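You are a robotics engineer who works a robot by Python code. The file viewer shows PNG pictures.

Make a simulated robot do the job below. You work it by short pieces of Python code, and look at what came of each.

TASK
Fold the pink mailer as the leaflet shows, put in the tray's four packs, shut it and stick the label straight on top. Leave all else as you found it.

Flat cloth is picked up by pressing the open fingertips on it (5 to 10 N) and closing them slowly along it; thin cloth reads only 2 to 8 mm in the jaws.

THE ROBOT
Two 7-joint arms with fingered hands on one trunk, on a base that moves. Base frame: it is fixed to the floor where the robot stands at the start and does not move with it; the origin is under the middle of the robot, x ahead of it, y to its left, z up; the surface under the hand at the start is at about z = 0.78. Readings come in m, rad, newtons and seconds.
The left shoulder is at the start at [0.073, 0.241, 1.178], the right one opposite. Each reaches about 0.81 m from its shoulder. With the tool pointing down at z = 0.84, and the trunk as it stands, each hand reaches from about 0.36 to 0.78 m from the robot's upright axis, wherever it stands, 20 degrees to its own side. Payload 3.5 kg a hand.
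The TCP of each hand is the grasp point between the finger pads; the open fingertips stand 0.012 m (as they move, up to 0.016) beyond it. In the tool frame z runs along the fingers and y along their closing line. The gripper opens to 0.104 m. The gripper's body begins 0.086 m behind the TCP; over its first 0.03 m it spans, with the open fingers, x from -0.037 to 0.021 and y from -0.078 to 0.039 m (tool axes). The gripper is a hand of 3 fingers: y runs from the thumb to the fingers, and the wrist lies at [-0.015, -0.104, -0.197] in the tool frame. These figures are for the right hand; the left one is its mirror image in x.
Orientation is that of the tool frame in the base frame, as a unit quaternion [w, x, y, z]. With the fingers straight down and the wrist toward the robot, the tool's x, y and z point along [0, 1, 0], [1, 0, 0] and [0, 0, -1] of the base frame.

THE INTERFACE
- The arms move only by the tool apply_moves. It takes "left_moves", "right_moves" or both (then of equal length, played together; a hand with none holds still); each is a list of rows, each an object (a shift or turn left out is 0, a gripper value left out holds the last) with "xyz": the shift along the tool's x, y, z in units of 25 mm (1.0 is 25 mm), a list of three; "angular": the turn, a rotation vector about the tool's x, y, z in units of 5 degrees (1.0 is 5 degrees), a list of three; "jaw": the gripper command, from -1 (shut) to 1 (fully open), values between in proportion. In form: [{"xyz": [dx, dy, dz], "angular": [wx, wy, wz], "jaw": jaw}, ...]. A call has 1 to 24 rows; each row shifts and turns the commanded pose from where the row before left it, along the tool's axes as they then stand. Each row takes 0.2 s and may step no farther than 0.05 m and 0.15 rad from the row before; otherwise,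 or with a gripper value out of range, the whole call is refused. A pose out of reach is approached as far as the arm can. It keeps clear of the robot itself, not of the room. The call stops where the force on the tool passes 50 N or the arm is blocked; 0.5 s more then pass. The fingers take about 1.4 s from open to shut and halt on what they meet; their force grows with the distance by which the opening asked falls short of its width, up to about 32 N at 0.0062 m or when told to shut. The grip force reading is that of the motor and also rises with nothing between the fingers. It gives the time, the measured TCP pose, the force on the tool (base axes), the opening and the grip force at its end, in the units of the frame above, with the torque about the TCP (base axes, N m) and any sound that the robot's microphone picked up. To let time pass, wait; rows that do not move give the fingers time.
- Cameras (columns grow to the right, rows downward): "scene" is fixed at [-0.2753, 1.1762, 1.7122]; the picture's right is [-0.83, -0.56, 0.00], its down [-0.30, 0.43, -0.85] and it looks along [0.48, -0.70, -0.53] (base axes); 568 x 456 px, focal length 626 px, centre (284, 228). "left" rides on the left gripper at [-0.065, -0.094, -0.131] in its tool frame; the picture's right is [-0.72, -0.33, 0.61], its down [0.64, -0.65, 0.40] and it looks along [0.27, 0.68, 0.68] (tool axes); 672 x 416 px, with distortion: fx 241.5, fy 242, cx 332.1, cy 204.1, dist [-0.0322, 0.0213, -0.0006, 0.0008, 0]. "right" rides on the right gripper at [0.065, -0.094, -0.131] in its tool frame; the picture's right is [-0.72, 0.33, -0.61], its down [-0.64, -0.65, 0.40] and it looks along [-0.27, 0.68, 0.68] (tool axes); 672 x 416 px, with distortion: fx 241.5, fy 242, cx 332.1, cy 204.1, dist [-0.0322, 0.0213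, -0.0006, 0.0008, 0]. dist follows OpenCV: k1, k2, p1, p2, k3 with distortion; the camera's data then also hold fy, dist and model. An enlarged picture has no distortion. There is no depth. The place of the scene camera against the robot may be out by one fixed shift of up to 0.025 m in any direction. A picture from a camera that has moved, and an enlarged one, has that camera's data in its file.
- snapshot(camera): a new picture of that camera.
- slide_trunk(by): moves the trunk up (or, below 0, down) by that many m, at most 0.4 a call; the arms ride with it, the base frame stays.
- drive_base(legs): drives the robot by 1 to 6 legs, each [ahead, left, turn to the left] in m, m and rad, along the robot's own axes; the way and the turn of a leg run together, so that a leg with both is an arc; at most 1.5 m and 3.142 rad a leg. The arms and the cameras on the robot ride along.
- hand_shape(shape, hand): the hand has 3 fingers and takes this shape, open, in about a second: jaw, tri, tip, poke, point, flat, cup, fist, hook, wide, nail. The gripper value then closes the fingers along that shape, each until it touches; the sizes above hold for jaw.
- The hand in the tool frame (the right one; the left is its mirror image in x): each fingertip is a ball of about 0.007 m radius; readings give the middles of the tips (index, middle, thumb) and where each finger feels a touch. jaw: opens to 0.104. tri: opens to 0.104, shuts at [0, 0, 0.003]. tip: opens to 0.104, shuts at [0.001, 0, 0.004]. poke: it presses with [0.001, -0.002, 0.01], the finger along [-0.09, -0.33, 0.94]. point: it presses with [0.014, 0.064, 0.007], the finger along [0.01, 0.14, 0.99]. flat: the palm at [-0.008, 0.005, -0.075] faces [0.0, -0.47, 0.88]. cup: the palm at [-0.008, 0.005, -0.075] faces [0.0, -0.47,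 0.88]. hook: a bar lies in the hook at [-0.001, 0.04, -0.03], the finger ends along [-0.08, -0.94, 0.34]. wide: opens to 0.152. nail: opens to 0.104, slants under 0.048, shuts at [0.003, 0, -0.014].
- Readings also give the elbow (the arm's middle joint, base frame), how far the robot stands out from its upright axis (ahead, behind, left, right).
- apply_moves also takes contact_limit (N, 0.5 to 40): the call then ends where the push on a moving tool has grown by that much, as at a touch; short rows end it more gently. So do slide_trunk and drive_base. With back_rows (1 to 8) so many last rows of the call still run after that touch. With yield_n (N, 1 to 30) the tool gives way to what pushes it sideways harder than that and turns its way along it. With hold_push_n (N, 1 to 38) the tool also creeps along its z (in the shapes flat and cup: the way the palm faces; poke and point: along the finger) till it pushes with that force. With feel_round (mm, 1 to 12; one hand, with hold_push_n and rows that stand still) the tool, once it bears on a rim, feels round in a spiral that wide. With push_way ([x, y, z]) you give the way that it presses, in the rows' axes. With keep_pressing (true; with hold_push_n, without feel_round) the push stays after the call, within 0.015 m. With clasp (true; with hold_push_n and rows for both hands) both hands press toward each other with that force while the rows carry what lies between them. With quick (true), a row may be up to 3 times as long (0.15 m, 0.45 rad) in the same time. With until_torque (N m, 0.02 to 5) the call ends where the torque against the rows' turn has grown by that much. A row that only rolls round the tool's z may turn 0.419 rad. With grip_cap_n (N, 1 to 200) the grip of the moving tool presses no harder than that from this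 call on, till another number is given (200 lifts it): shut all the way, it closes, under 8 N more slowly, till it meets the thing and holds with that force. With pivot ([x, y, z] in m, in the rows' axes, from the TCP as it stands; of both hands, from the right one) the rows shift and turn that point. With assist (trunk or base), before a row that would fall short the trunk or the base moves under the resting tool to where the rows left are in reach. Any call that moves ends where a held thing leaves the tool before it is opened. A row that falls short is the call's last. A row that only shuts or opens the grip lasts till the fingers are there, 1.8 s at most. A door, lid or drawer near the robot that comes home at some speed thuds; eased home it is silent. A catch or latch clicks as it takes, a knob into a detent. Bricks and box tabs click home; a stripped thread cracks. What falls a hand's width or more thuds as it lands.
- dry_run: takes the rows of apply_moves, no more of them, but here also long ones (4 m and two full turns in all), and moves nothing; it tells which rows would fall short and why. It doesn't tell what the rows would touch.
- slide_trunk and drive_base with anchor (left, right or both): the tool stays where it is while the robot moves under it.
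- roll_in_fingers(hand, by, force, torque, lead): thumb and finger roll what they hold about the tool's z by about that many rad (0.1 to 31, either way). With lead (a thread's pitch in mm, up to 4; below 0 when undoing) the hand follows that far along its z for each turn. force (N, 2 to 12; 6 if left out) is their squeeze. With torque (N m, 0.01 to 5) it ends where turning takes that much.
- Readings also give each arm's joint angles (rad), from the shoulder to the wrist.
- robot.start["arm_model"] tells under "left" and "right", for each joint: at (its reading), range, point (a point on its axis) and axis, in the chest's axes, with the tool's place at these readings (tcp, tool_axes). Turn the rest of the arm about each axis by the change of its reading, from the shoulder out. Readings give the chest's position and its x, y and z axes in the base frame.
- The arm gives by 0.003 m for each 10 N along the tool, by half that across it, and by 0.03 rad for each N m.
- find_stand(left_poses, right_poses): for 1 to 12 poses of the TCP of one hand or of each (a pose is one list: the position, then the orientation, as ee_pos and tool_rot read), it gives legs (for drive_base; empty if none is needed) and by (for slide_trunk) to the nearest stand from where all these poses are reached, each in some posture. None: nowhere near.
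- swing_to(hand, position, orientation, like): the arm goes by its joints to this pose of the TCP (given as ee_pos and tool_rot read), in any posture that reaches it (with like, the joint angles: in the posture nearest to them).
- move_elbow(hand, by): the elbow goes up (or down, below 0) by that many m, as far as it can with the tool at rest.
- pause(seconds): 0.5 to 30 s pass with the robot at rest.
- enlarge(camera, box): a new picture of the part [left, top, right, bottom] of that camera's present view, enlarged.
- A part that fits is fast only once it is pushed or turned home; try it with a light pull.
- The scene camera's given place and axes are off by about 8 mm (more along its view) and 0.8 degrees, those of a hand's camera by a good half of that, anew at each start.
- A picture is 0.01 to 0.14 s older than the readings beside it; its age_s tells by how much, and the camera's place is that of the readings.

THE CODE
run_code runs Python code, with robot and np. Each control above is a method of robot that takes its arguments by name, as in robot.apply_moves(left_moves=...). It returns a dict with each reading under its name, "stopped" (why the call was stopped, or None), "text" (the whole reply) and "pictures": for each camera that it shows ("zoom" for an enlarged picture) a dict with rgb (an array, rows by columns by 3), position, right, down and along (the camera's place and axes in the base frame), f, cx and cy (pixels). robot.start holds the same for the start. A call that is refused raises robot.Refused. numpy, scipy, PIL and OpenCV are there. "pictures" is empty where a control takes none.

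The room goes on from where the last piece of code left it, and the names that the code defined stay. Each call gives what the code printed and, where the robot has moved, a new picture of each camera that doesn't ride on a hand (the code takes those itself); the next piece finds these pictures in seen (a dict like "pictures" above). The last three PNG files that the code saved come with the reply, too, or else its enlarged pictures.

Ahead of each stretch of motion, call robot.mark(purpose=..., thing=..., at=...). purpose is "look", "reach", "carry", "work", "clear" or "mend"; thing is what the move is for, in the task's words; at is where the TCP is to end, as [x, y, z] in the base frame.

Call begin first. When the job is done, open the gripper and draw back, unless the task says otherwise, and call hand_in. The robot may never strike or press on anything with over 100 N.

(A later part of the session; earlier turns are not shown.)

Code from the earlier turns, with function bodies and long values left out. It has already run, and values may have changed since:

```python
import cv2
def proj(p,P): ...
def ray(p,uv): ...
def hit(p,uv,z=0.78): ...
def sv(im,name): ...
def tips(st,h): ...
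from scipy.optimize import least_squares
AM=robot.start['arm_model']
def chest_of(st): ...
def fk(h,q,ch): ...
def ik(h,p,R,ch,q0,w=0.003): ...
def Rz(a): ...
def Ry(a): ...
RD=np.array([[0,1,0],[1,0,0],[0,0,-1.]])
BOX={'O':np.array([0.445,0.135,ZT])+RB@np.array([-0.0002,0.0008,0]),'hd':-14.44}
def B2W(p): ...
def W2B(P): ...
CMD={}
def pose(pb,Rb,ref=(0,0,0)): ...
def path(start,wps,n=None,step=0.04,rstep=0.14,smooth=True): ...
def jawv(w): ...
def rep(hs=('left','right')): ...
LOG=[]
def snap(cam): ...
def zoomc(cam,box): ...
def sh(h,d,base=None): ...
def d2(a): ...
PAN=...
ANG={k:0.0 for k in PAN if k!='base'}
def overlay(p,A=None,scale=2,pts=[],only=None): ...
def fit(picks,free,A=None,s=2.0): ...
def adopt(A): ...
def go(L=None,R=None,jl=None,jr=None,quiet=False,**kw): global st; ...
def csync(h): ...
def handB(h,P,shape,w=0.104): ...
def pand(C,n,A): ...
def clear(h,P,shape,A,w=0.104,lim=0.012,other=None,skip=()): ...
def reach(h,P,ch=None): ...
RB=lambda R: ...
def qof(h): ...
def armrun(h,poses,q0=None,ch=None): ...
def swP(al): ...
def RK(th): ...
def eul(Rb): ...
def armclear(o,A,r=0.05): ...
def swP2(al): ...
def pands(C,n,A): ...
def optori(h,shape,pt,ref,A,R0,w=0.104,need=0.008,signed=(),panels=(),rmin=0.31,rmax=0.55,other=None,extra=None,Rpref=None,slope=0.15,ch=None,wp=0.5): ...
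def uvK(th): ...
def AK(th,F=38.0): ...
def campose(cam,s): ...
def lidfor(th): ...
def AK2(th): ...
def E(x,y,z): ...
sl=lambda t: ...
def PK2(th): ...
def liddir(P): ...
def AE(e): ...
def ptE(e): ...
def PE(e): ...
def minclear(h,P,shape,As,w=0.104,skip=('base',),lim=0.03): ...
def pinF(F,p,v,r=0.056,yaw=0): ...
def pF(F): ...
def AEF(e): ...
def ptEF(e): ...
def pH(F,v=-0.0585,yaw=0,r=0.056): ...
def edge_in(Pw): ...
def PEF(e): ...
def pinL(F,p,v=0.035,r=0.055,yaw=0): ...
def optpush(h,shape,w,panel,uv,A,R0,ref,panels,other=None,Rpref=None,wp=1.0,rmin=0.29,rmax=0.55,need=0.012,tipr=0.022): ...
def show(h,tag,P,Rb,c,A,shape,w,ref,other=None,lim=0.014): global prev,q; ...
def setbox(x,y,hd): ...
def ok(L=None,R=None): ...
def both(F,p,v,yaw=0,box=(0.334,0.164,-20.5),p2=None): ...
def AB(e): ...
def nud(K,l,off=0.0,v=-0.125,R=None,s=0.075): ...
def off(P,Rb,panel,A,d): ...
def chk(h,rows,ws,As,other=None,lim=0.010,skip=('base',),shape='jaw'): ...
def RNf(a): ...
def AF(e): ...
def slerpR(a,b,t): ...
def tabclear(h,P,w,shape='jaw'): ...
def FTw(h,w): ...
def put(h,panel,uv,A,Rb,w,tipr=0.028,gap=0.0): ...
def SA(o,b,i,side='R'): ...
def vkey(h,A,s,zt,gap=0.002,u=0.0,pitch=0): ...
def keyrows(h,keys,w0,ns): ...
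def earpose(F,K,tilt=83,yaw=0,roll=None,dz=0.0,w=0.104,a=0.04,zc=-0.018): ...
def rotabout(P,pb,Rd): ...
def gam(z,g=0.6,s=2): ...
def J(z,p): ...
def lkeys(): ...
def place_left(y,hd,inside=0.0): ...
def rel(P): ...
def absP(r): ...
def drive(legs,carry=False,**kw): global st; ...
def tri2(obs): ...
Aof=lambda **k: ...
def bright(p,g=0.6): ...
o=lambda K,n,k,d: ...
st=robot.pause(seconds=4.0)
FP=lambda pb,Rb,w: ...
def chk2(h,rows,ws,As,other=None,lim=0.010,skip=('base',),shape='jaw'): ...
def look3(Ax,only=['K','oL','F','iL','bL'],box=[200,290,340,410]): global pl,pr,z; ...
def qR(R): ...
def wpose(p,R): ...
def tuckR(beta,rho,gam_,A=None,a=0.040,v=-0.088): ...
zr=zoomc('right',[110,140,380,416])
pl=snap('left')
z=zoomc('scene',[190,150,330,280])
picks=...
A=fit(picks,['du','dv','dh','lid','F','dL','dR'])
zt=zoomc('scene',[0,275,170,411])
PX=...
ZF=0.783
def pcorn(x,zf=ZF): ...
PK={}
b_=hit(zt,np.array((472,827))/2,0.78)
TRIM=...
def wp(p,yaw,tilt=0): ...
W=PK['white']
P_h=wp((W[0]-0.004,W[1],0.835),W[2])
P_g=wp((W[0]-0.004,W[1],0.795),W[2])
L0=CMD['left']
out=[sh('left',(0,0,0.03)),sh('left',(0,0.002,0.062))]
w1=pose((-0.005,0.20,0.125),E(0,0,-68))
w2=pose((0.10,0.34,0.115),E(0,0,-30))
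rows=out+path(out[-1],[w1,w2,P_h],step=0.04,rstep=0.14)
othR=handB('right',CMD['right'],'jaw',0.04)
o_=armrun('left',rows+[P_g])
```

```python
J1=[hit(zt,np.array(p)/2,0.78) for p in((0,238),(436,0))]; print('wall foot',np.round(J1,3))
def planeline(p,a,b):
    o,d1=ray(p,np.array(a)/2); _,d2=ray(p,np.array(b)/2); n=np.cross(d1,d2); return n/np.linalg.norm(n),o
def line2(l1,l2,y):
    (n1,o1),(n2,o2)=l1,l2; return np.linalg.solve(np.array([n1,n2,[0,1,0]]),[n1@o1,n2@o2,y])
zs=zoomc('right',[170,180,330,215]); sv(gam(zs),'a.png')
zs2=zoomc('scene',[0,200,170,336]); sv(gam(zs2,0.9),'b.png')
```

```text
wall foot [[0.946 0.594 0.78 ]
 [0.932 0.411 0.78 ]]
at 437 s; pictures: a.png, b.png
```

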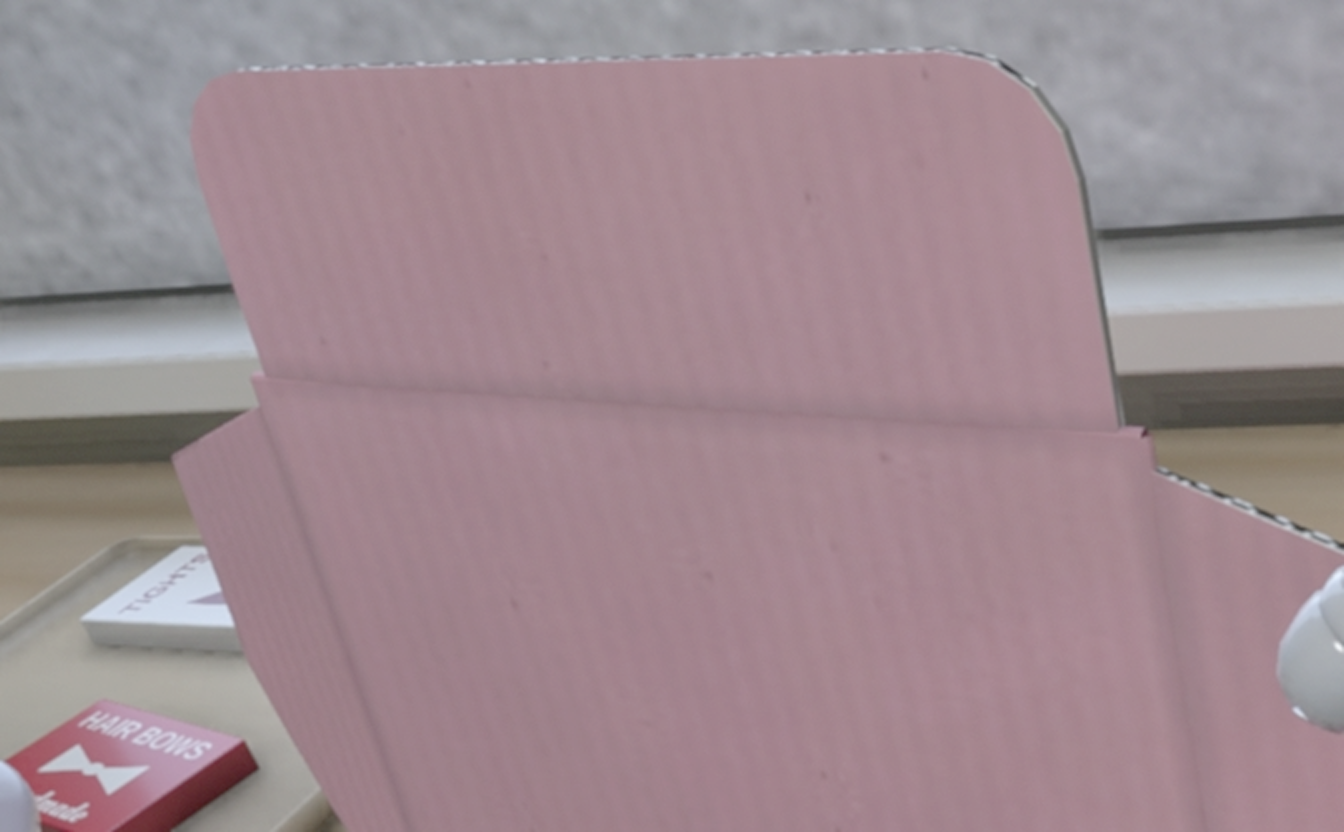

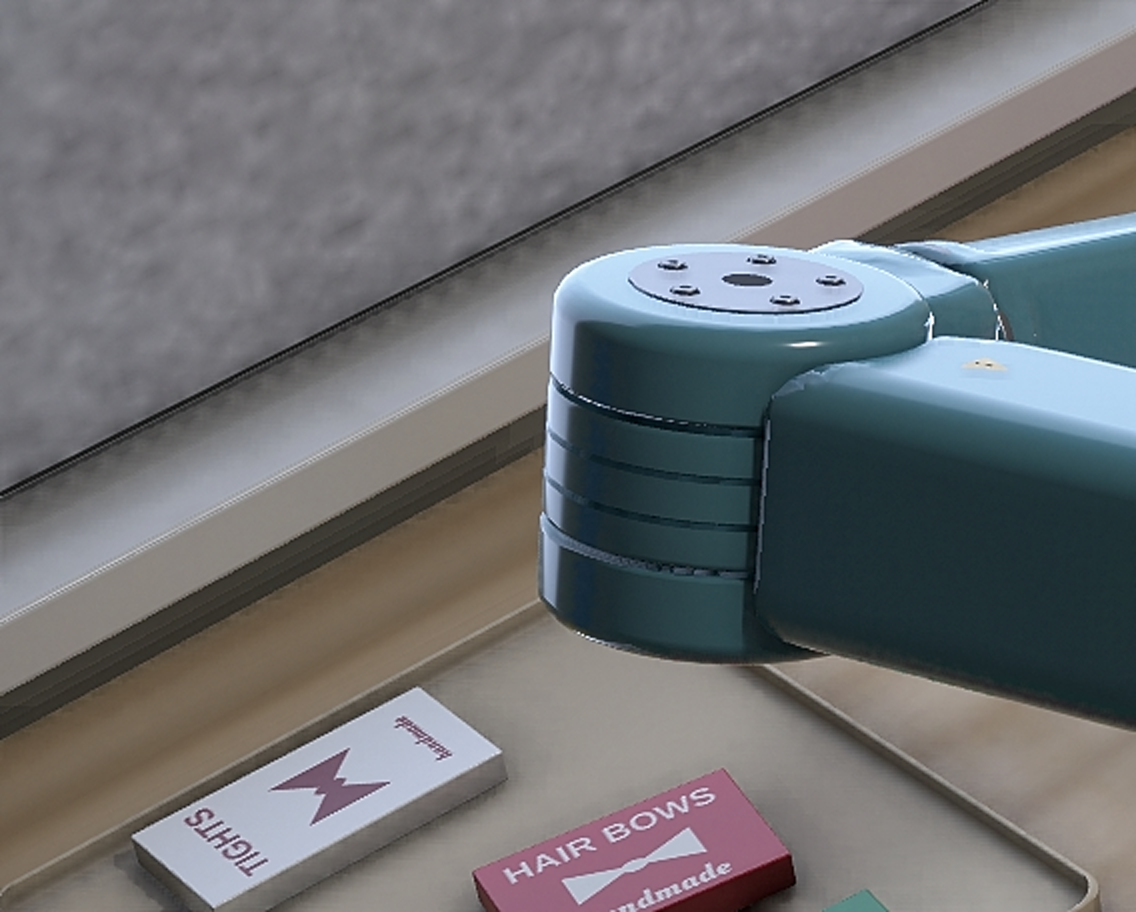

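```python
print('sill top',np.round(line2(planeline(zs,(0,368),(1344,305)),planeline(zs2,(0,625),(1136,28)),0.56),3))
print('sill bottom',np.round(line2(planeline(zs,(0,421),(1344,368)),planeline(zs2,(0,696),(1136,86)),0.56),3))
print('table back',np.round(line2(planeline(zs,(0,464),(1344,425)),planeline(zs2,(0,740),(1136,124)),0.56),3))
print('white corner',tri2([(zs,(82,620)),(zs2,(216,910))]),pcorn(PK['white'])[3])
print('red corner',tri2([(zs,(245,741)),(zs2,(724,769))]),pcorn(PK['red'])[1])
```

```text
sill top [0.929 0.56  0.834]
sill bottom [0.936 0.56  0.802]
table back [0.981 0.56  0.752]
white corner (array([0.7886, 0.6171, 0.7891]), [2.4, 2.4]) [0.7877 0.6183 0.794 ]
red corner (array([0.6983, 0.4742, 0.792 ]), [2.5, 2.5]) [0.698  0.4758 0.7961]
at 437 s; pictures: none, as the robot has not moved
```

```python
robot.mark(purpose="clear",thing="mailer's left wall",at=out[-1][0].tolist())
go(L=[CMD['left']],jl=jawv(0.04),quiet=True); print(st['left_gripper_width'],st['stopped'])
if st['left_gripper_width']>0.028:
    robot.mark(purpose="reach",thing="white TIGHTS pack",at=P_g[0].tolist())
    ws=[0.04]*4+list(np.linspace(0.045,0.072,6))+[0.072]*7
    go(L=rows,jl=[jawv(w) for w in ws],grip_cap_n=10)
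    print(st['left_fingertips'],st['chest position'])
    pl=snap('left'); 
    def drawpk(p,names,s=2):
        im=gam(p,0.8,s)
        for n in names:
            uv=proj(p,pcorn(PK[n]))*s
            cv2.polylines(im,[np.round(uv).astype(np.int32)],True,(0,255,255),1,cv2.LINE_AA)
        return im
    sv(drawpk(pl,PK),'a.png')
    zt=zoomc('scene',[0,255,170,391]); sv(drawpk(zt,PK),'b.png')
    pr=snap('right'); sv(overlay(bright(pr),ANG,only=['K','oL','F','lid','tuck','dL','dR','oR','iL']),'c.png')
```

```text
0.0395 None
t 440.7 stopped: None
left tcp [-0.0003  0.2017  0.1223] err [-283.2 -270.3   67.3] 74.95 F [-0.3 -0.5  0.1] w 0.0498 gf 0.0 elb [-0.16  0.52  0.44]
   tips [[5.3, 169.9, 117.9], [22.0, 174.2, 118.2], [-12.1, 231.9, 119.6]]
   >> left hand out of reach, approached as far as the arm can: row 6 (row 6: joint 3, 7 at its end (1 is at the shoulder); short by 0.007 m and 0.052 rad)
   >> left joints allow a turn about the tool's z of: [6.109, 0.0]
[[-0.0064, 0.0317, 0.0043], [0.0107, 0.0338, 0.004], [0.0, -0.0324, 0.0028]] [0.0368, 0.3459, 1.1141]
at 441 s; pictures: scene, a.png, b.png, c.png
```

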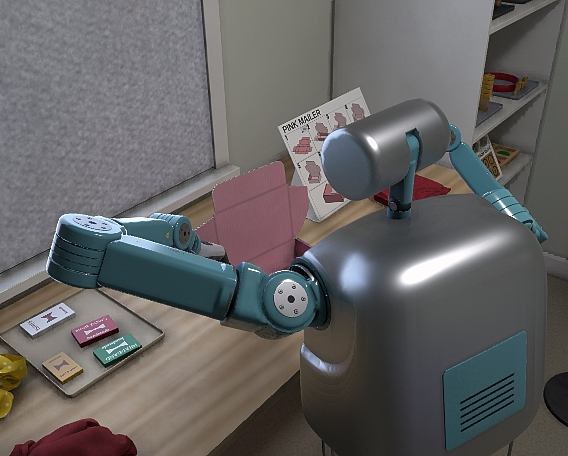

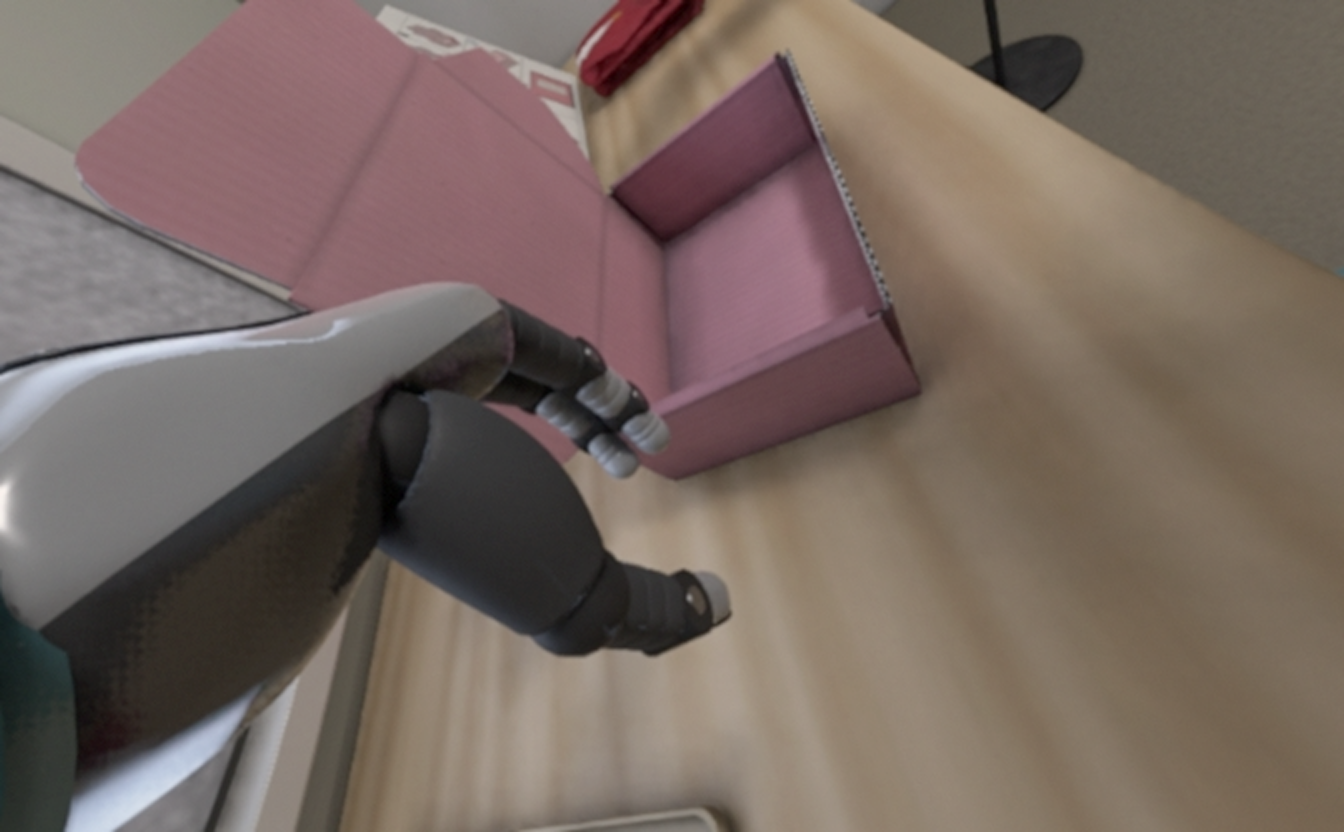

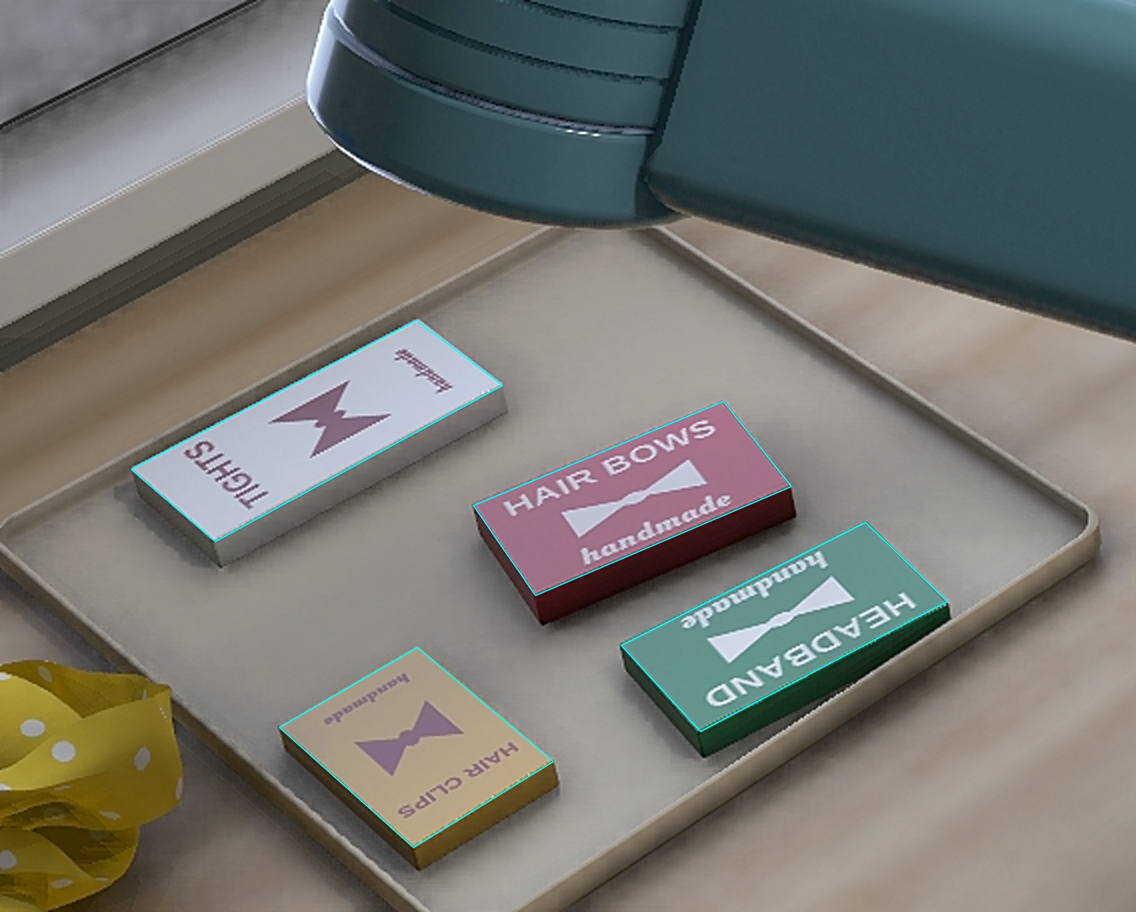

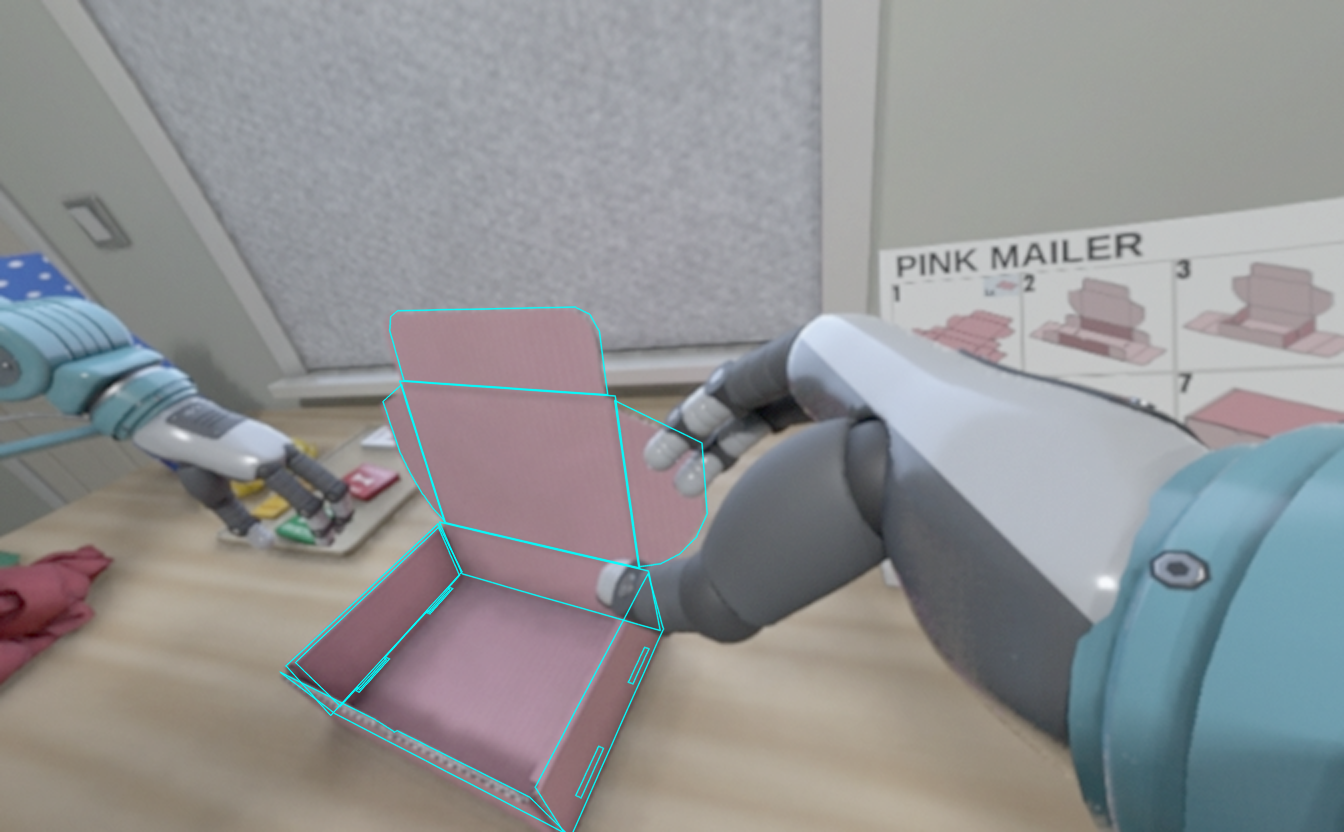

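```python
print(qof('left')); print(np.array(AM['left']['range']).T)
print(np.round(W2B(CMD['left'][0]),4),eul(RB(CMD['left'][1])))
rg=np.array(AM['left']['range'])
def best_q(h,P,ch=None,n=12,seed=0):
    ch=ch or chest_of(st); rg=np.array(AM[h]['range']); rs=np.random.RandomState(seed); out=[]
    for i in range(n):
        q0=qof(h) if i==0 else rg[:,0]+(rg[:,1]-rg[:,0])*(0.2+0.6*rs.rand(7))
        q,ep,er=ik(h,P[0],P[1],ch,q0)
        if ep<0.002 and er<0.02: out.append((round(float(np.minimum(q-rg[:,0],rg[:,1]-q).min()),2),np.round(q,2).tolist(),np.round(fk(h,q,ch)[2][3],2).tolist()))
    return sorted(out,reverse=True)
for nm,P in(('white',P_g),('green',wp((0.5975,0.5417,0.795),-14)),('box',pose((0.015,-0.028,0.016),E(0,0,0))),('over',pose((0.01,0.12,0.11),E(0,0,0)))):
    print(nm,reach('left',P)); 
    for x in best_q('left',P)[:3]: print('  ',x)
```

```text
[ 2.559  0.99  -2.555  2.178 -1.3    0.469  3.007]
[[-1.1519 -0.4014 -2.5656  0.0349 -2.8623 -2.0071 -3.002 ]
 [ 2.9671  2.5656  2.5656  2.5133  2.8623  2.0071  3.002 ]]
[0.0002 0.2021 0.1231] [  0.   0. -68.]
white 0.56
   (0.73, [1.44, 0.84, -1.31, 0.77, 1.24, -0.78, 0.29], [0.43, 0.65, 1.04])
   (0.73, [1.16, 0.37, 0.41, 0.76, 0.03, -1.13, -0.28], [0.42, 0.56, 0.97])
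   (0.73, [1.14, 0.45, 0.19, 0.76, 0.21, -1.12, -0.17], [0.42, 0.58, 0.97])
green 0.365
   (0.52, [0.82, 1.39, -0.91, 1.99, 0.77, -0.94, 1.0], [0.33, 0.8, 1.06])
   (0.52, [0.35, 1.2, -0.29, 1.99, 0.73, -1.11, 0.79], [0.31, 0.79, 1.0])
   (0.52, [0.31, 1.15, -0.22, 1.99, 0.72, -1.14, 0.74], [0.31, 0.79, 0.98])
box 0.426
   (0.47, [1.76, 0.07, -1.93, 1.7, -2.27, 1.44, -1.15], [0.43, 0.42, 1.09])
   (0.38, [1.52, 0.13, -1.67, 1.71, -2.48, 1.63, -1.34], [0.42, 0.44, 1.03])
   (0.37, [1.5, 0.13, -1.65, 1.71, 0.64, -1.64, 1.79], [0.42, 0.44, 1.02])
over 0.304
   (0.27, [1.72, 0.64, -1.59, 2.24, -2.28, 1.69, -1.38], [0.46, 0.59, 1.09])
   (0.24, [1.6, 0.63, -1.46, 2.25, 0.81, -1.77, 1.69], [0.45, 0.59, 1.07])
   (0.01, [1.23, 0.53, -1.07, 2.25, -2.56, 2.0, -1.73], [0.43, 0.57, 0.98])
at 441 s; pictures: none, as the robot has not moved
```

```python
P_h=wp((W[0]-0.010,W[1],0.86),W[2]); ch=chest_of(st); q0=qof('left')
q1,ep,er=ik('left',P_h[0],P_h[1],ch,np.array([1.6,0.9,-1.4,0.85,1.2,-0.8,0.3])); print(np.round(q1,2),ep,er)
for t in np.linspace(0,1,11):
    p,R,pts=fk('left',q0+(q1-q0)*t,ch); C,r,N=handB('left',(p,R),'jaw',0.05)
    print(round(t,1),np.round(p,3),eul(R),'elb',np.round(pts[3],2),'low',round((C[:,2]-r).min(),3),'maxx',round((B2W(C)[:,0]+r).max(),3),clear('left',(p,R),'jaw',ANG,w=0.05,lim=0.05)[:2])
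```

```text
[ 1.59  0.94 -1.4   0.93  1.25 -0.9   0.36] 1.206989878293945e-05 3.8690438346863436e-05
0.0 [0.463 0.367 0.903] [ -0.   0. -83.] elb [0.39 0.72 1.22] low 0.112 maxx 0.517 []
0.1 [0.498 0.321 0.934] [-12.  -2. -83.] elb [0.4  0.71 1.21] low 0.137 maxx 0.546 [(21, 'middle', 'dL'), (23, 'middle', 'lid')]
0.2 [0.549 0.287 0.972] [-24.  -7. -81.] elb [0.41 0.7  1.2 ] low 0.168 maxx 0.576 [(-8, 'index', 'lid'), (-7, 'index', 'dL')]
0.3 [0.612 0.273 1.01 ] [-32. -15. -76.] elb [0.41 0.7  1.18] low 0.202 maxx 0.638 [(28, 'thumb', 'dL'), (42, 'index', 'tuck')]
0.4 [0.682 0.283 1.04 ] [-36. -25. -69.] elb [0.42 0.69 1.17] low 0.228 maxx 0.71 []
0.5 [0.749 0.317 1.053] [-34. -34. -58.] elb [0.43 0.69 1.15] low 0.24 maxx 0.78 []
0.6 [0.805 0.37  1.044] [-24. -40. -42.] elb [0.43 0.68 1.14] low 0.232 maxx 0.838 []
0.7 [0.839 0.431 1.013] [-11. -37. -25.] elb [0.43 0.68 1.12] low 0.203 maxx 0.875 []
0.8 [0.848 0.489 0.966] [ -1. -28. -13.] elb [0.43 0.68 1.11] low 0.161 maxx 0.89 []
0.9 [0.832 0.534 0.911] [  2. -14.  -8.] elb [0.43 0.68 1.09] low 0.113 maxx 0.881 []
1.0 [0.798 0.56  0.86 ] [-0.  0. -8.] elb [0.43 0.68 1.08] low 0.069 maxx 0.858 []
at 441 s; pictures: none, as the robot has not moved
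```

```python
def simswing(h,qa,qb,ch=None,w=0.05,verbose=False):
    ch=ch or chest_of(st); mc=1;low=1;mx=0;L=0;pp=None
    for t in np.linspace(0,1,21):
        p,R,pts=fk(h,qa+(qb-qa)*t,ch); C,r,N=handB(h,(p,R),'jaw',w)
        mc=min(mc,min((pand(C,n,ANG)-r).min() for n in PAN)); low=min(low,(C[:,2]-r).min()); mx=max(mx,(B2W(C)[:,0]+r).max())
        if pp is not None: L+=np.linalg.norm(p-pp)
        pp=p
        if verbose and int(round(t*20))%2==0: print(round(t,1),np.round(p,3),eul(R))
    return np.round([mc,low,mx,L],3)
for mid in (wp((0.55,0.47,0.89),-88),wp((0.60,0.52,0.88),-88),wp((0.66,0.54,0.88),-85),(np.array([0.60,0.52,0.89]),Ry(-15)@Rz(-88)@RD)):
    rows=path(CMD['left'],[mid],step=0.035); o_=armrun('left',rows); qa=o_[-1]['q']
    print(np.round(mid[0],2),np.round(qa,2),[round(x['m'],2) for x in o_],ok(L=rows))
    for Ph in (wp((W[0]-0.010,W[1],0.86),W[2]),wp((W[0]-0.03,W[1],0.865),W[2])):
        qb,ep,er=ik('left',Ph[0],Ph[1],ch,np.array([qa[0],qa[1],qa[2],0.9,1.6,-0.6,0.3]))
        print('    ',np.round(qb,2),simswing('left',qa,qb))
```

```text
[0.55 0.47 0.89] [ 2.41  1.25 -2.42  1.8  -0.92  0.82  2.23] [np.float64(0.05), np.float64(0.08), np.float64(0.12), np.float64(0.15)] every row is in reach
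     [ 2.01  0.86 -2.32  0.93  1.81 -0.6   0.38] [0.074 0.069 0.88  0.47 ]
     [ 2.12  0.92 -2.4   1.11  1.69 -0.59  0.53] [0.071 0.074 0.858 0.444]
[0.6  0.52 0.88] [ 2.29  1.23 -2.36  1.51 -0.76  0.95  1.95] [np.float64(0.05), np.float64(0.08), np.float64(0.11), np.float64(0.15), np.float64(0.18), np.float64(0.21)] every row is in reach
     [ 2.    0.87 -2.27  0.93  1.78 -0.62  0.39] [0.136 0.069 0.892 0.446]
     [ 2.1   0.93 -2.35  1.11  1.66 -0.61  0.54] [0.133 0.074 0.871 0.42 ]
[0.66 0.54 0.88] [ 2.12  1.1  -2.25  1.15 -0.61  1.06  1.79] [np.float64(0.05), np.float64(0.09), np.float64(0.12), np.float64(0.16), np.float64(0.2), np.float64(0.24), np.float64(0.28), np.float64(0.32)] every row is in reach
     [ 1.97  0.89 -2.2   0.93  1.72 -0.64  0.39] [0.184 0.069 0.909 0.432]
     [ 2.06  0.95 -2.26  1.11  1.6  -0.64  0.54] [0.181 0.074 0.89  0.408]
[0.6  0.52 0.89] [ 2.52  1.38 -2.5   1.78 -1.06  0.75  2.05] [np.float64(0.0), np.float64(0.01), np.float64(0.01), np.float64(0.03), np.float64(0.04), np.float64(0.06)] every row is in reach
     [ 2.03  0.85 -2.35  0.93  1.85 -0.59  0.37] [0.138 0.069 0.881 0.408]
     [ 2.14  0.91 -2.44  1.11  1.72 -0.57  0.53] [0.133 0.074 0.86  0.379]
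at 441 s; pictures: scene
```

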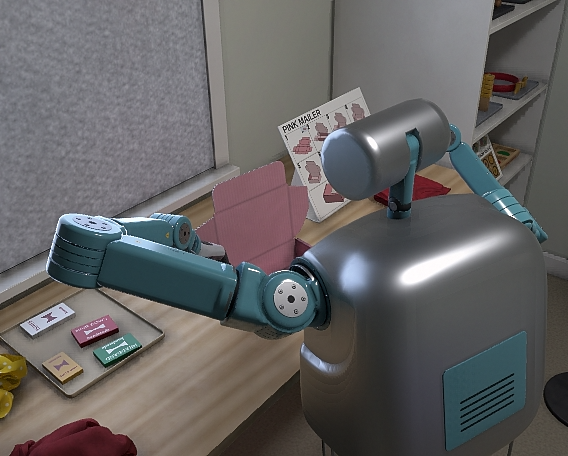

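```python
mid=wp((0.565,0.485,0.89),-88); rows=path(CMD['left'],[mid],step=0.04)
P_h=wp((W[0]-0.02,W[1]+0.003,0.858),W[2])
robot.mark(purpose="reach",thing="white TIGHTS pack",at=P_h[0].tolist())
go(L=rows,jl=jawv(0.072)); qa=qof('left'); ch=chest_of(st); print(qa)
qb,ep,er=ik('left',P_h[0],P_h[1],ch,np.array([1.85,0.95,-1.95,1.0,1.55,-0.7,0.45])); res=simswing('left',qa,qb,w=0.072,verbose=True); print(np.round(qb,2),res)
def swing(h,P,like):
    global st
    st=robot.swing_to(hand=h,position=P[0].tolist(),orientation=qR(P[1]),like=[float(x) for x in like]); LOG.append(st); csync(h); rep((h,)); print(qof(h))
if res[0]>0.05 and res[2]<0.895 and not st['stopped']:
    swing('left',P_h,qb)
    pl=snap('left'); sv(drawpk(pl,PK),'a.png')
    zt=zoomc('scene',[0,255,170,391]); sv(drawpk(zt,PK),'b.png')
```

```text
t 441.9 stopped: None
left tcp [0.0693 0.3405 0.1096] err [-0.9  0.6 -0.4] 0.26 F [-0.3 -0.1 -0.9] w 0.071 gf 0.2 elb [-0.19  0.57  0.36]
   tips [[76.2, 297.9, 106.1], [92.3, 301.4, 106.4], [56.9, 382.6, 106.6]]
   >> left joints allow a turn about the tool's z of: [5.585, -0.349]
[ 2.199  1.3   -2.145  1.723 -0.972  0.932  2.21 ]
0.0 [0.565 0.484 0.89 ] [ -0.   0. -88.]
0.1 [0.596 0.444 0.916] [-13.  -3. -85.]
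0.2 [0.638 0.419 0.945] [-23. -10. -81.]
0.3 [0.688 0.411 0.972] [-29. -17. -74.]
0.4 [0.739 0.421 0.989] [-31. -25. -65.]
0.5 [0.785 0.446 0.993] [-28. -32. -53.]
0.6 [0.82  0.479 0.982] [-20. -34. -39.]
0.7 [0.838 0.514 0.958] [-10. -31. -25.]
0.8 [0.837 0.543 0.925] [ -3. -24. -15.]
0.9 [0.82  0.561 0.89 ] [ -0. -13. -10.]
1.0 [0.788 0.563 0.858] [-0.  0. -8.]
[ 1.88  0.97 -1.97  1.03  1.5  -0.73  0.47] [0.078 0.067 0.889 0.509]
t 445.3 stopped: None
left tcp [0.2663 0.4707 0.0778] err [-0.1 -0.2  0.2] 0.24 F [ 0.8 -0.6  0.1] w 0.0712 gf 0.0 elb [-0.11  0.5   0.33]
   tips [[309.5, 470.1, 74.2], [308.8, 486.7, 74.5], [222.7, 465.8, 74.9]]
[ 1.834  0.976 -1.899  1.018  1.468 -0.742  0.464]
at 445 s; pictures: scene, a.png, b.png
```

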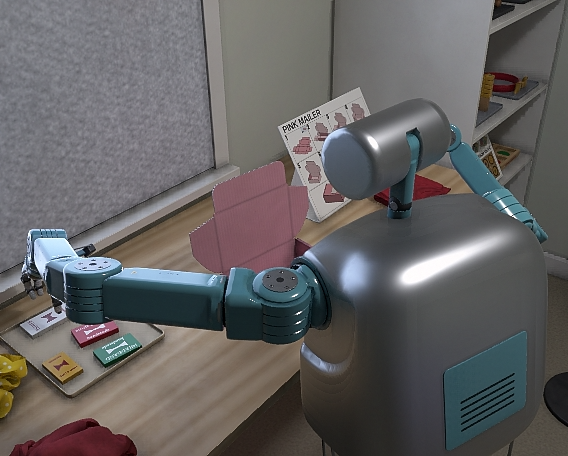

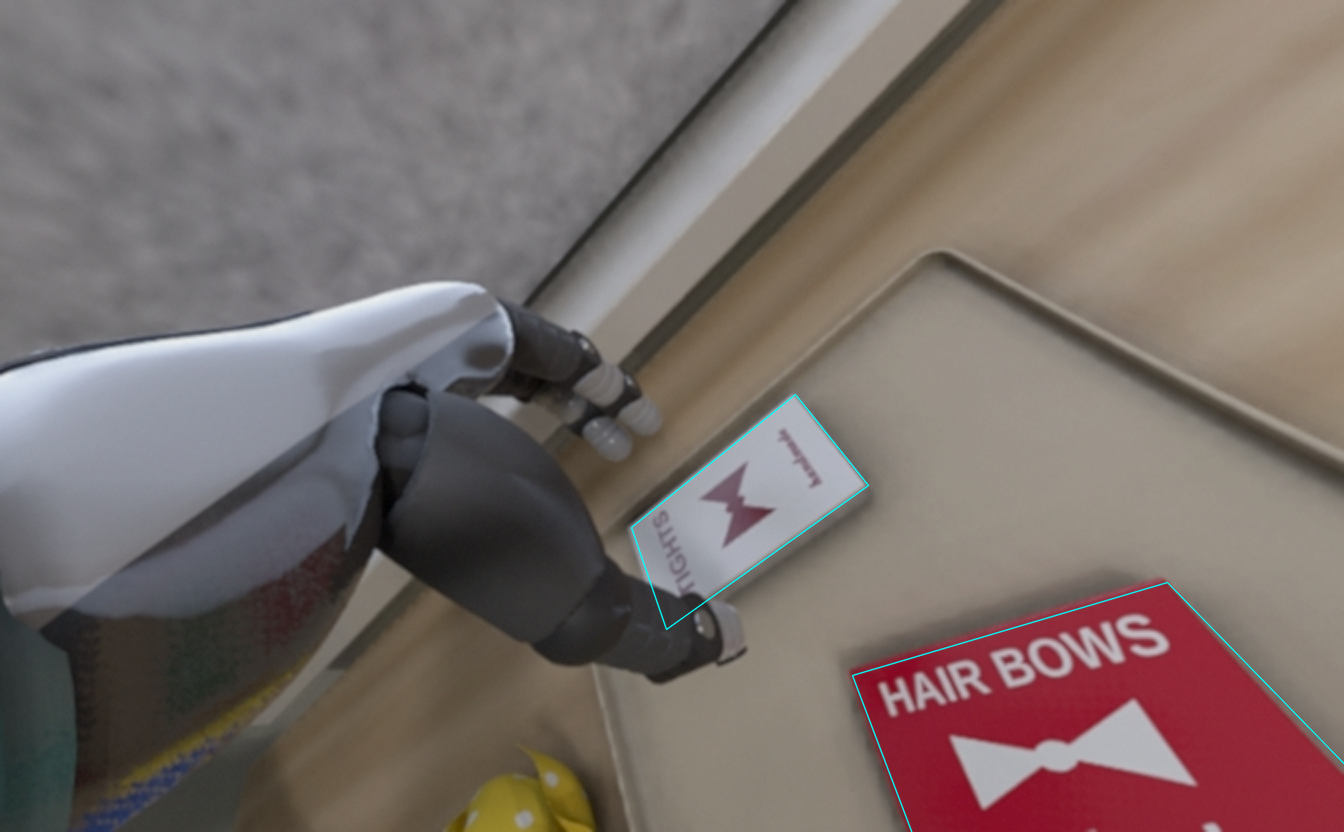

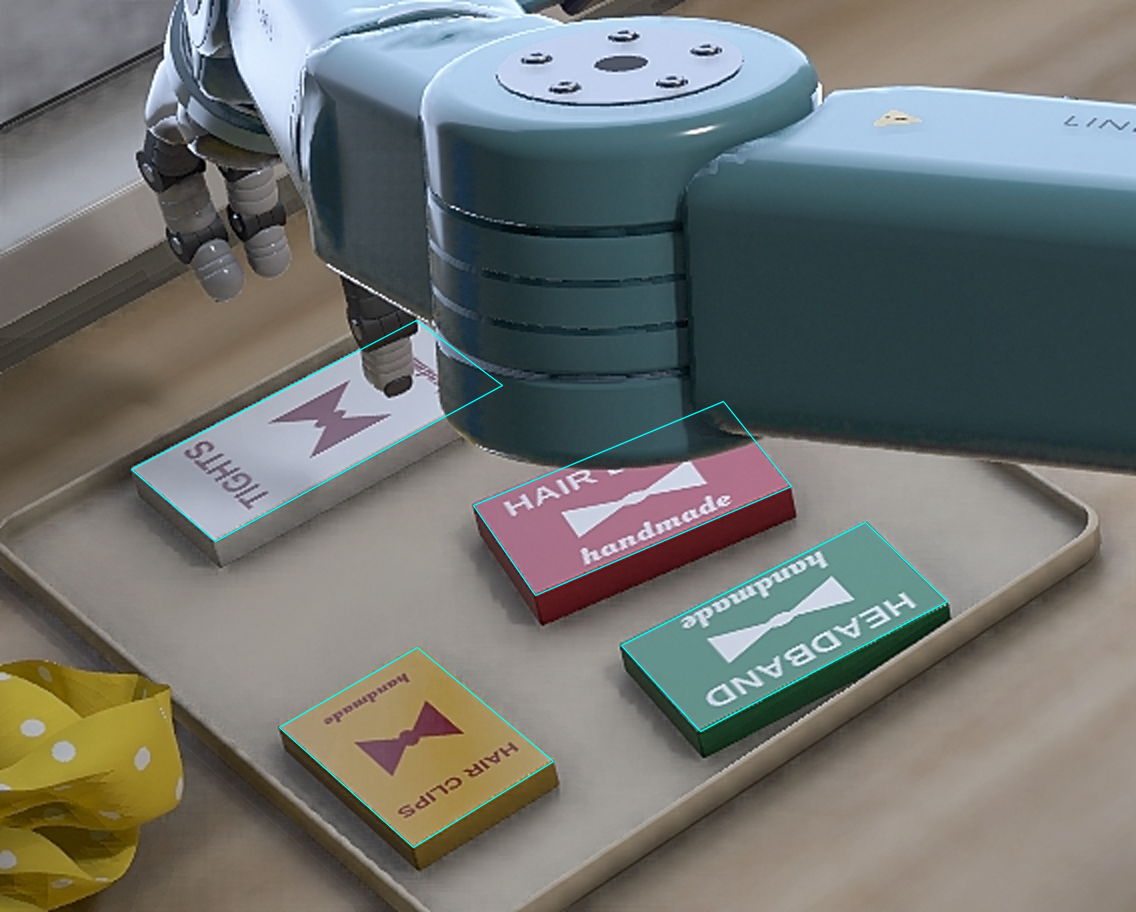

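```python
zl=zoomc('left',[300,110,500,280]); sv(gam(zl,0.8),'a.png')
zs=zoomc('scene',[0,295,80,359]); sv(gam(zs,0.9),'b.png')
print(st['left_fingertips'])
```

```text
[[-0.0054, 0.0428, 0.0037], [0.0111, 0.044, 0.0034], [0.0, -0.0439, 0.0028]]
at 445 s; pictures: a.png, b.png
```

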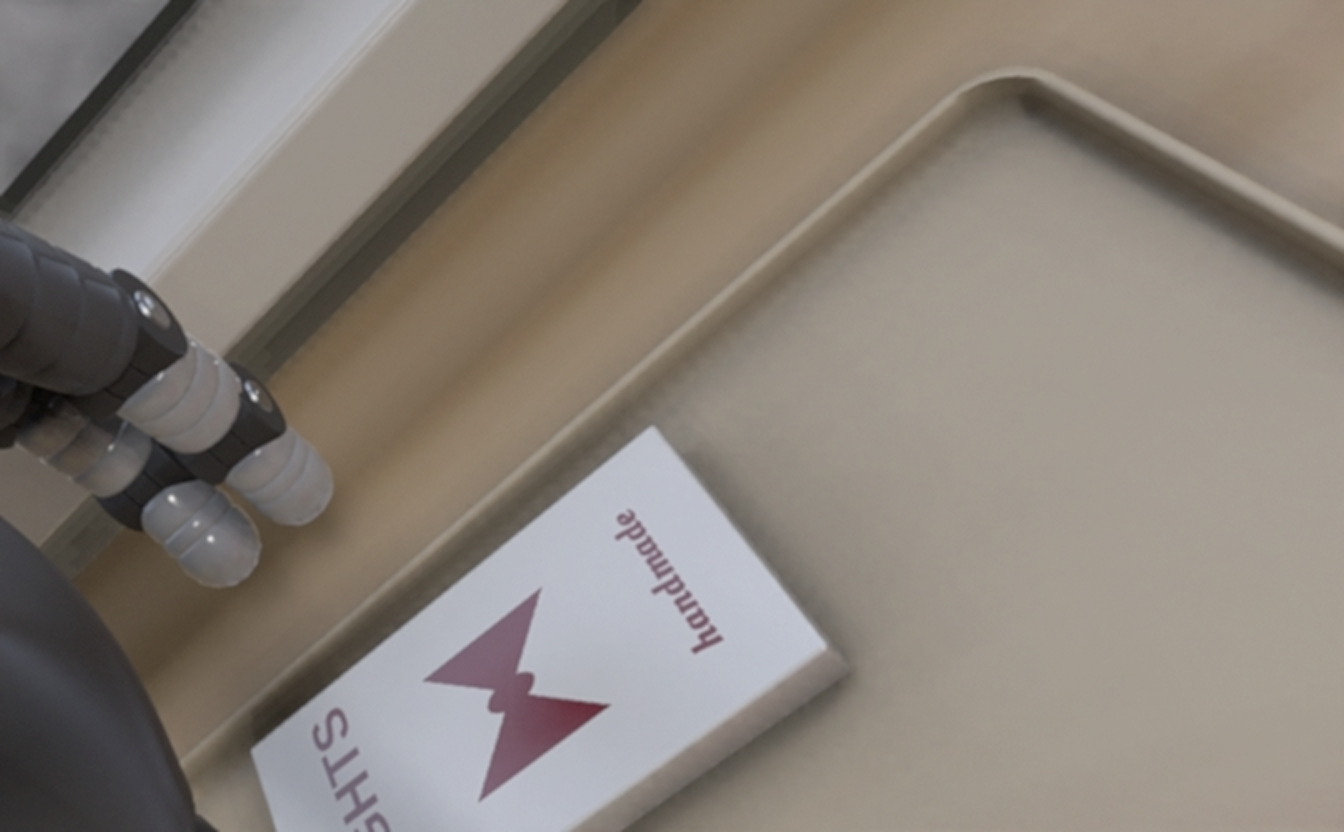

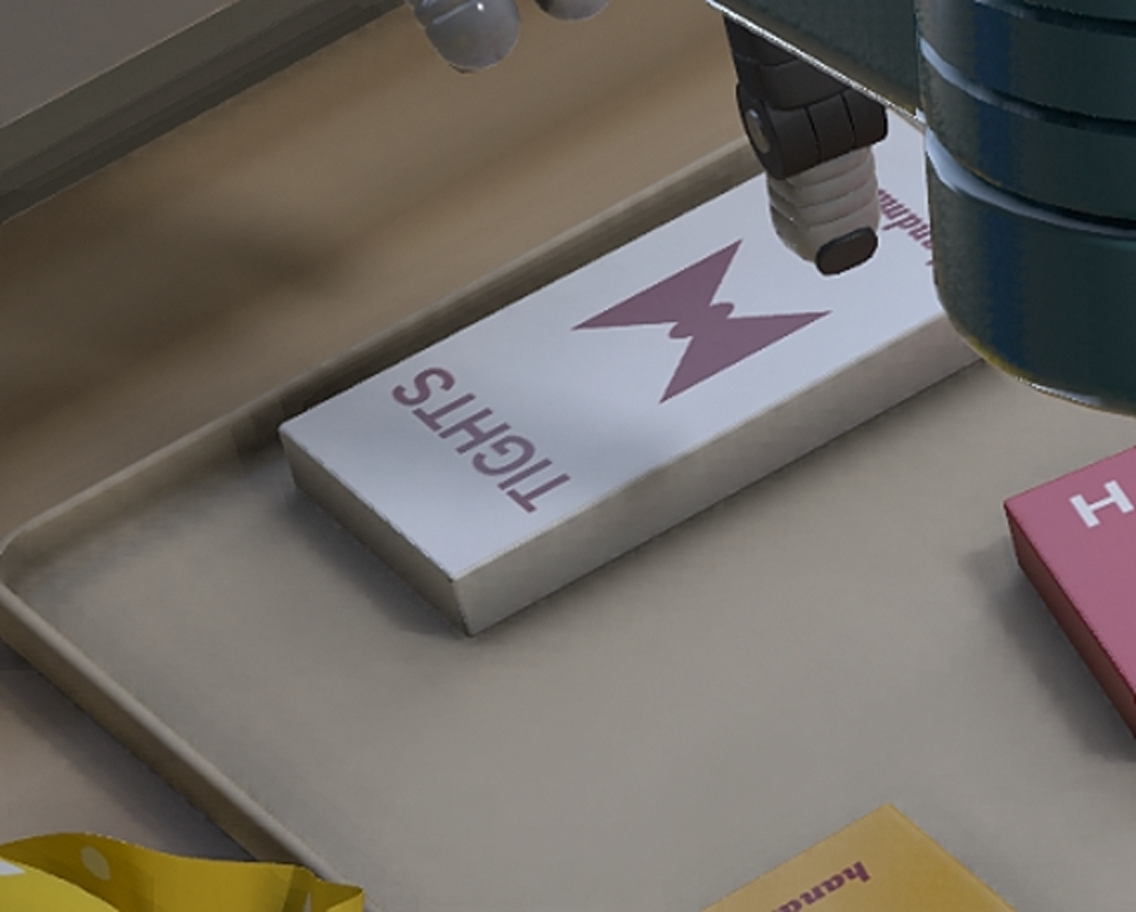

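```python
def inpk(n,P): x=PK[n]; return np.round(Rz(-x[2])@(np.asarray(P)-np.array([x[0],x[1],0])),4)
print('rim',inpk('white',line2(planeline(zl,(185,757),(950,95)),planeline(zs,(10,530),(740,140)),0.557)))
print('far edge',inpk('white',line2(planeline(zl,(252,748),(653,427)),planeline(zs,(280,428),(760,174)),0.557)))
print('corner',inpk('white',tri2([(zl,(252,748)),(zs,(280,428))])[0]))
for zz in (0.789,0.792): print(zz,inpk('white',hit(zl,np.array((450,525))/2,zz)),inpk('white',hit(zs,np.array((400,320))/2,zz)))
for px in ((252,748),(653,427),(828,648)): print(inpk('white',hit(zl,np.array(px)/2,0.794)))
print(inpk('white',hit(zl,np.array((849,672))/2,0.783)))
```

```text
rim [0.0462 0.0029 0.7878]
far edge [0.0303 0.0007 0.792 ]
corner [0.0277 0.0549 0.7949]
0.789 [ 0.046  -0.0067  0.789 ] [0.0446 0.0255 0.789 ]
0.792 [ 0.0435 -0.0077  0.792 ] [0.0407 0.0269 0.792 ]
[0.0293 0.0561 0.794 ]
[ 0.0284 -0.0537  0.794 ]
[-0.0274 -0.0535  0.794 ]
[-0.0279 -0.053   0.783 ]
at 445 s; pictures: none, as the robot has not moved
```

```python
def pkpose(n,dx,dy,z): 
    x=PK[n]; return wp(np.r_[x[0],x[1],z]+Rz(x[2])@np.array([dx,dy,0]),x[2])
rows=path(CMD['left'],[pkpose('white',-0.007,-0.001,0.825),pkpose('white',-0.007,-0.001,0.807)],step=0.018)
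rows2=[pkpose('white',-0.007,-0.001,0.802),pkpose('white',-0.0078,-0.001,0.798),pkpose('white',-0.010,-0.001,0.7945)]
print(ok(L=rows+rows2),[round(x['m'],2) for x in armrun('left',rows+rows2)])
robot.mark(purpose="reach",thing="white TIGHTS pack",at=rows2[-1][0].tolist())
go(L=rows,quiet=True); print([inpk('white',t).tolist() for t in tips(st,'left')])
go(L=rows2,contact_limit=4); print([inpk('white',t).tolist() for t in tips(st,'left')])
zs=zoomc('scene',[0,295,80,359]); sv(gam(zs,0.9),'b.png'); zl=zoomc('left',[260,160,440,340]); sv(gam(zl,0.8),'a.png')
```

```text
every row is in reach [np.float64(0.68), np.float64(0.69), np.float64(0.7), np.float64(0.7), np.float64(0.7), np.float64(0.69)]
[[0.0353, -0.0066, 0.8034], [0.0365, 0.0099, 0.8037], [-0.0514, -0.0013, 0.8041]]
t 447.6 stopped: stopped in row 3 (left hand): the force on the tool changed by as much as was asked; the commanded pose now lies on the row's line, as far along as the tool got
left tcp [0.2802 0.4703 0.0212] err [ 3.3 -0.6  6.7] 0.27 F [-1.2 -0.5  0.6] w 0.0703 gf 0.1 elb [-0.09  0.48  0.3 ]
   tips [[323.4, 469.8, 17.7], [322.7, 486.3, 18.0], [236.6, 465.4, 18.2]]
   >> left_touch: [[-0.0064, 0.0489, 0.0079], [0.0079, 0.0489, 0.0057], -]
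   >> left joints allow a turn about the tool's z of: [0.0, -0.873]
   >> stopped in row 3 (left hand): the force on the tool changed by as much as was asked; the commanded pose now lies on the row's line, as far along as the tool got
[[0.036, -0.0073, 0.7977], [0.0372, 0.0092, 0.798], [-0.0507, -0.002, 0.7982]]
at 450 s; pictures: scene, b.png, a.png
```

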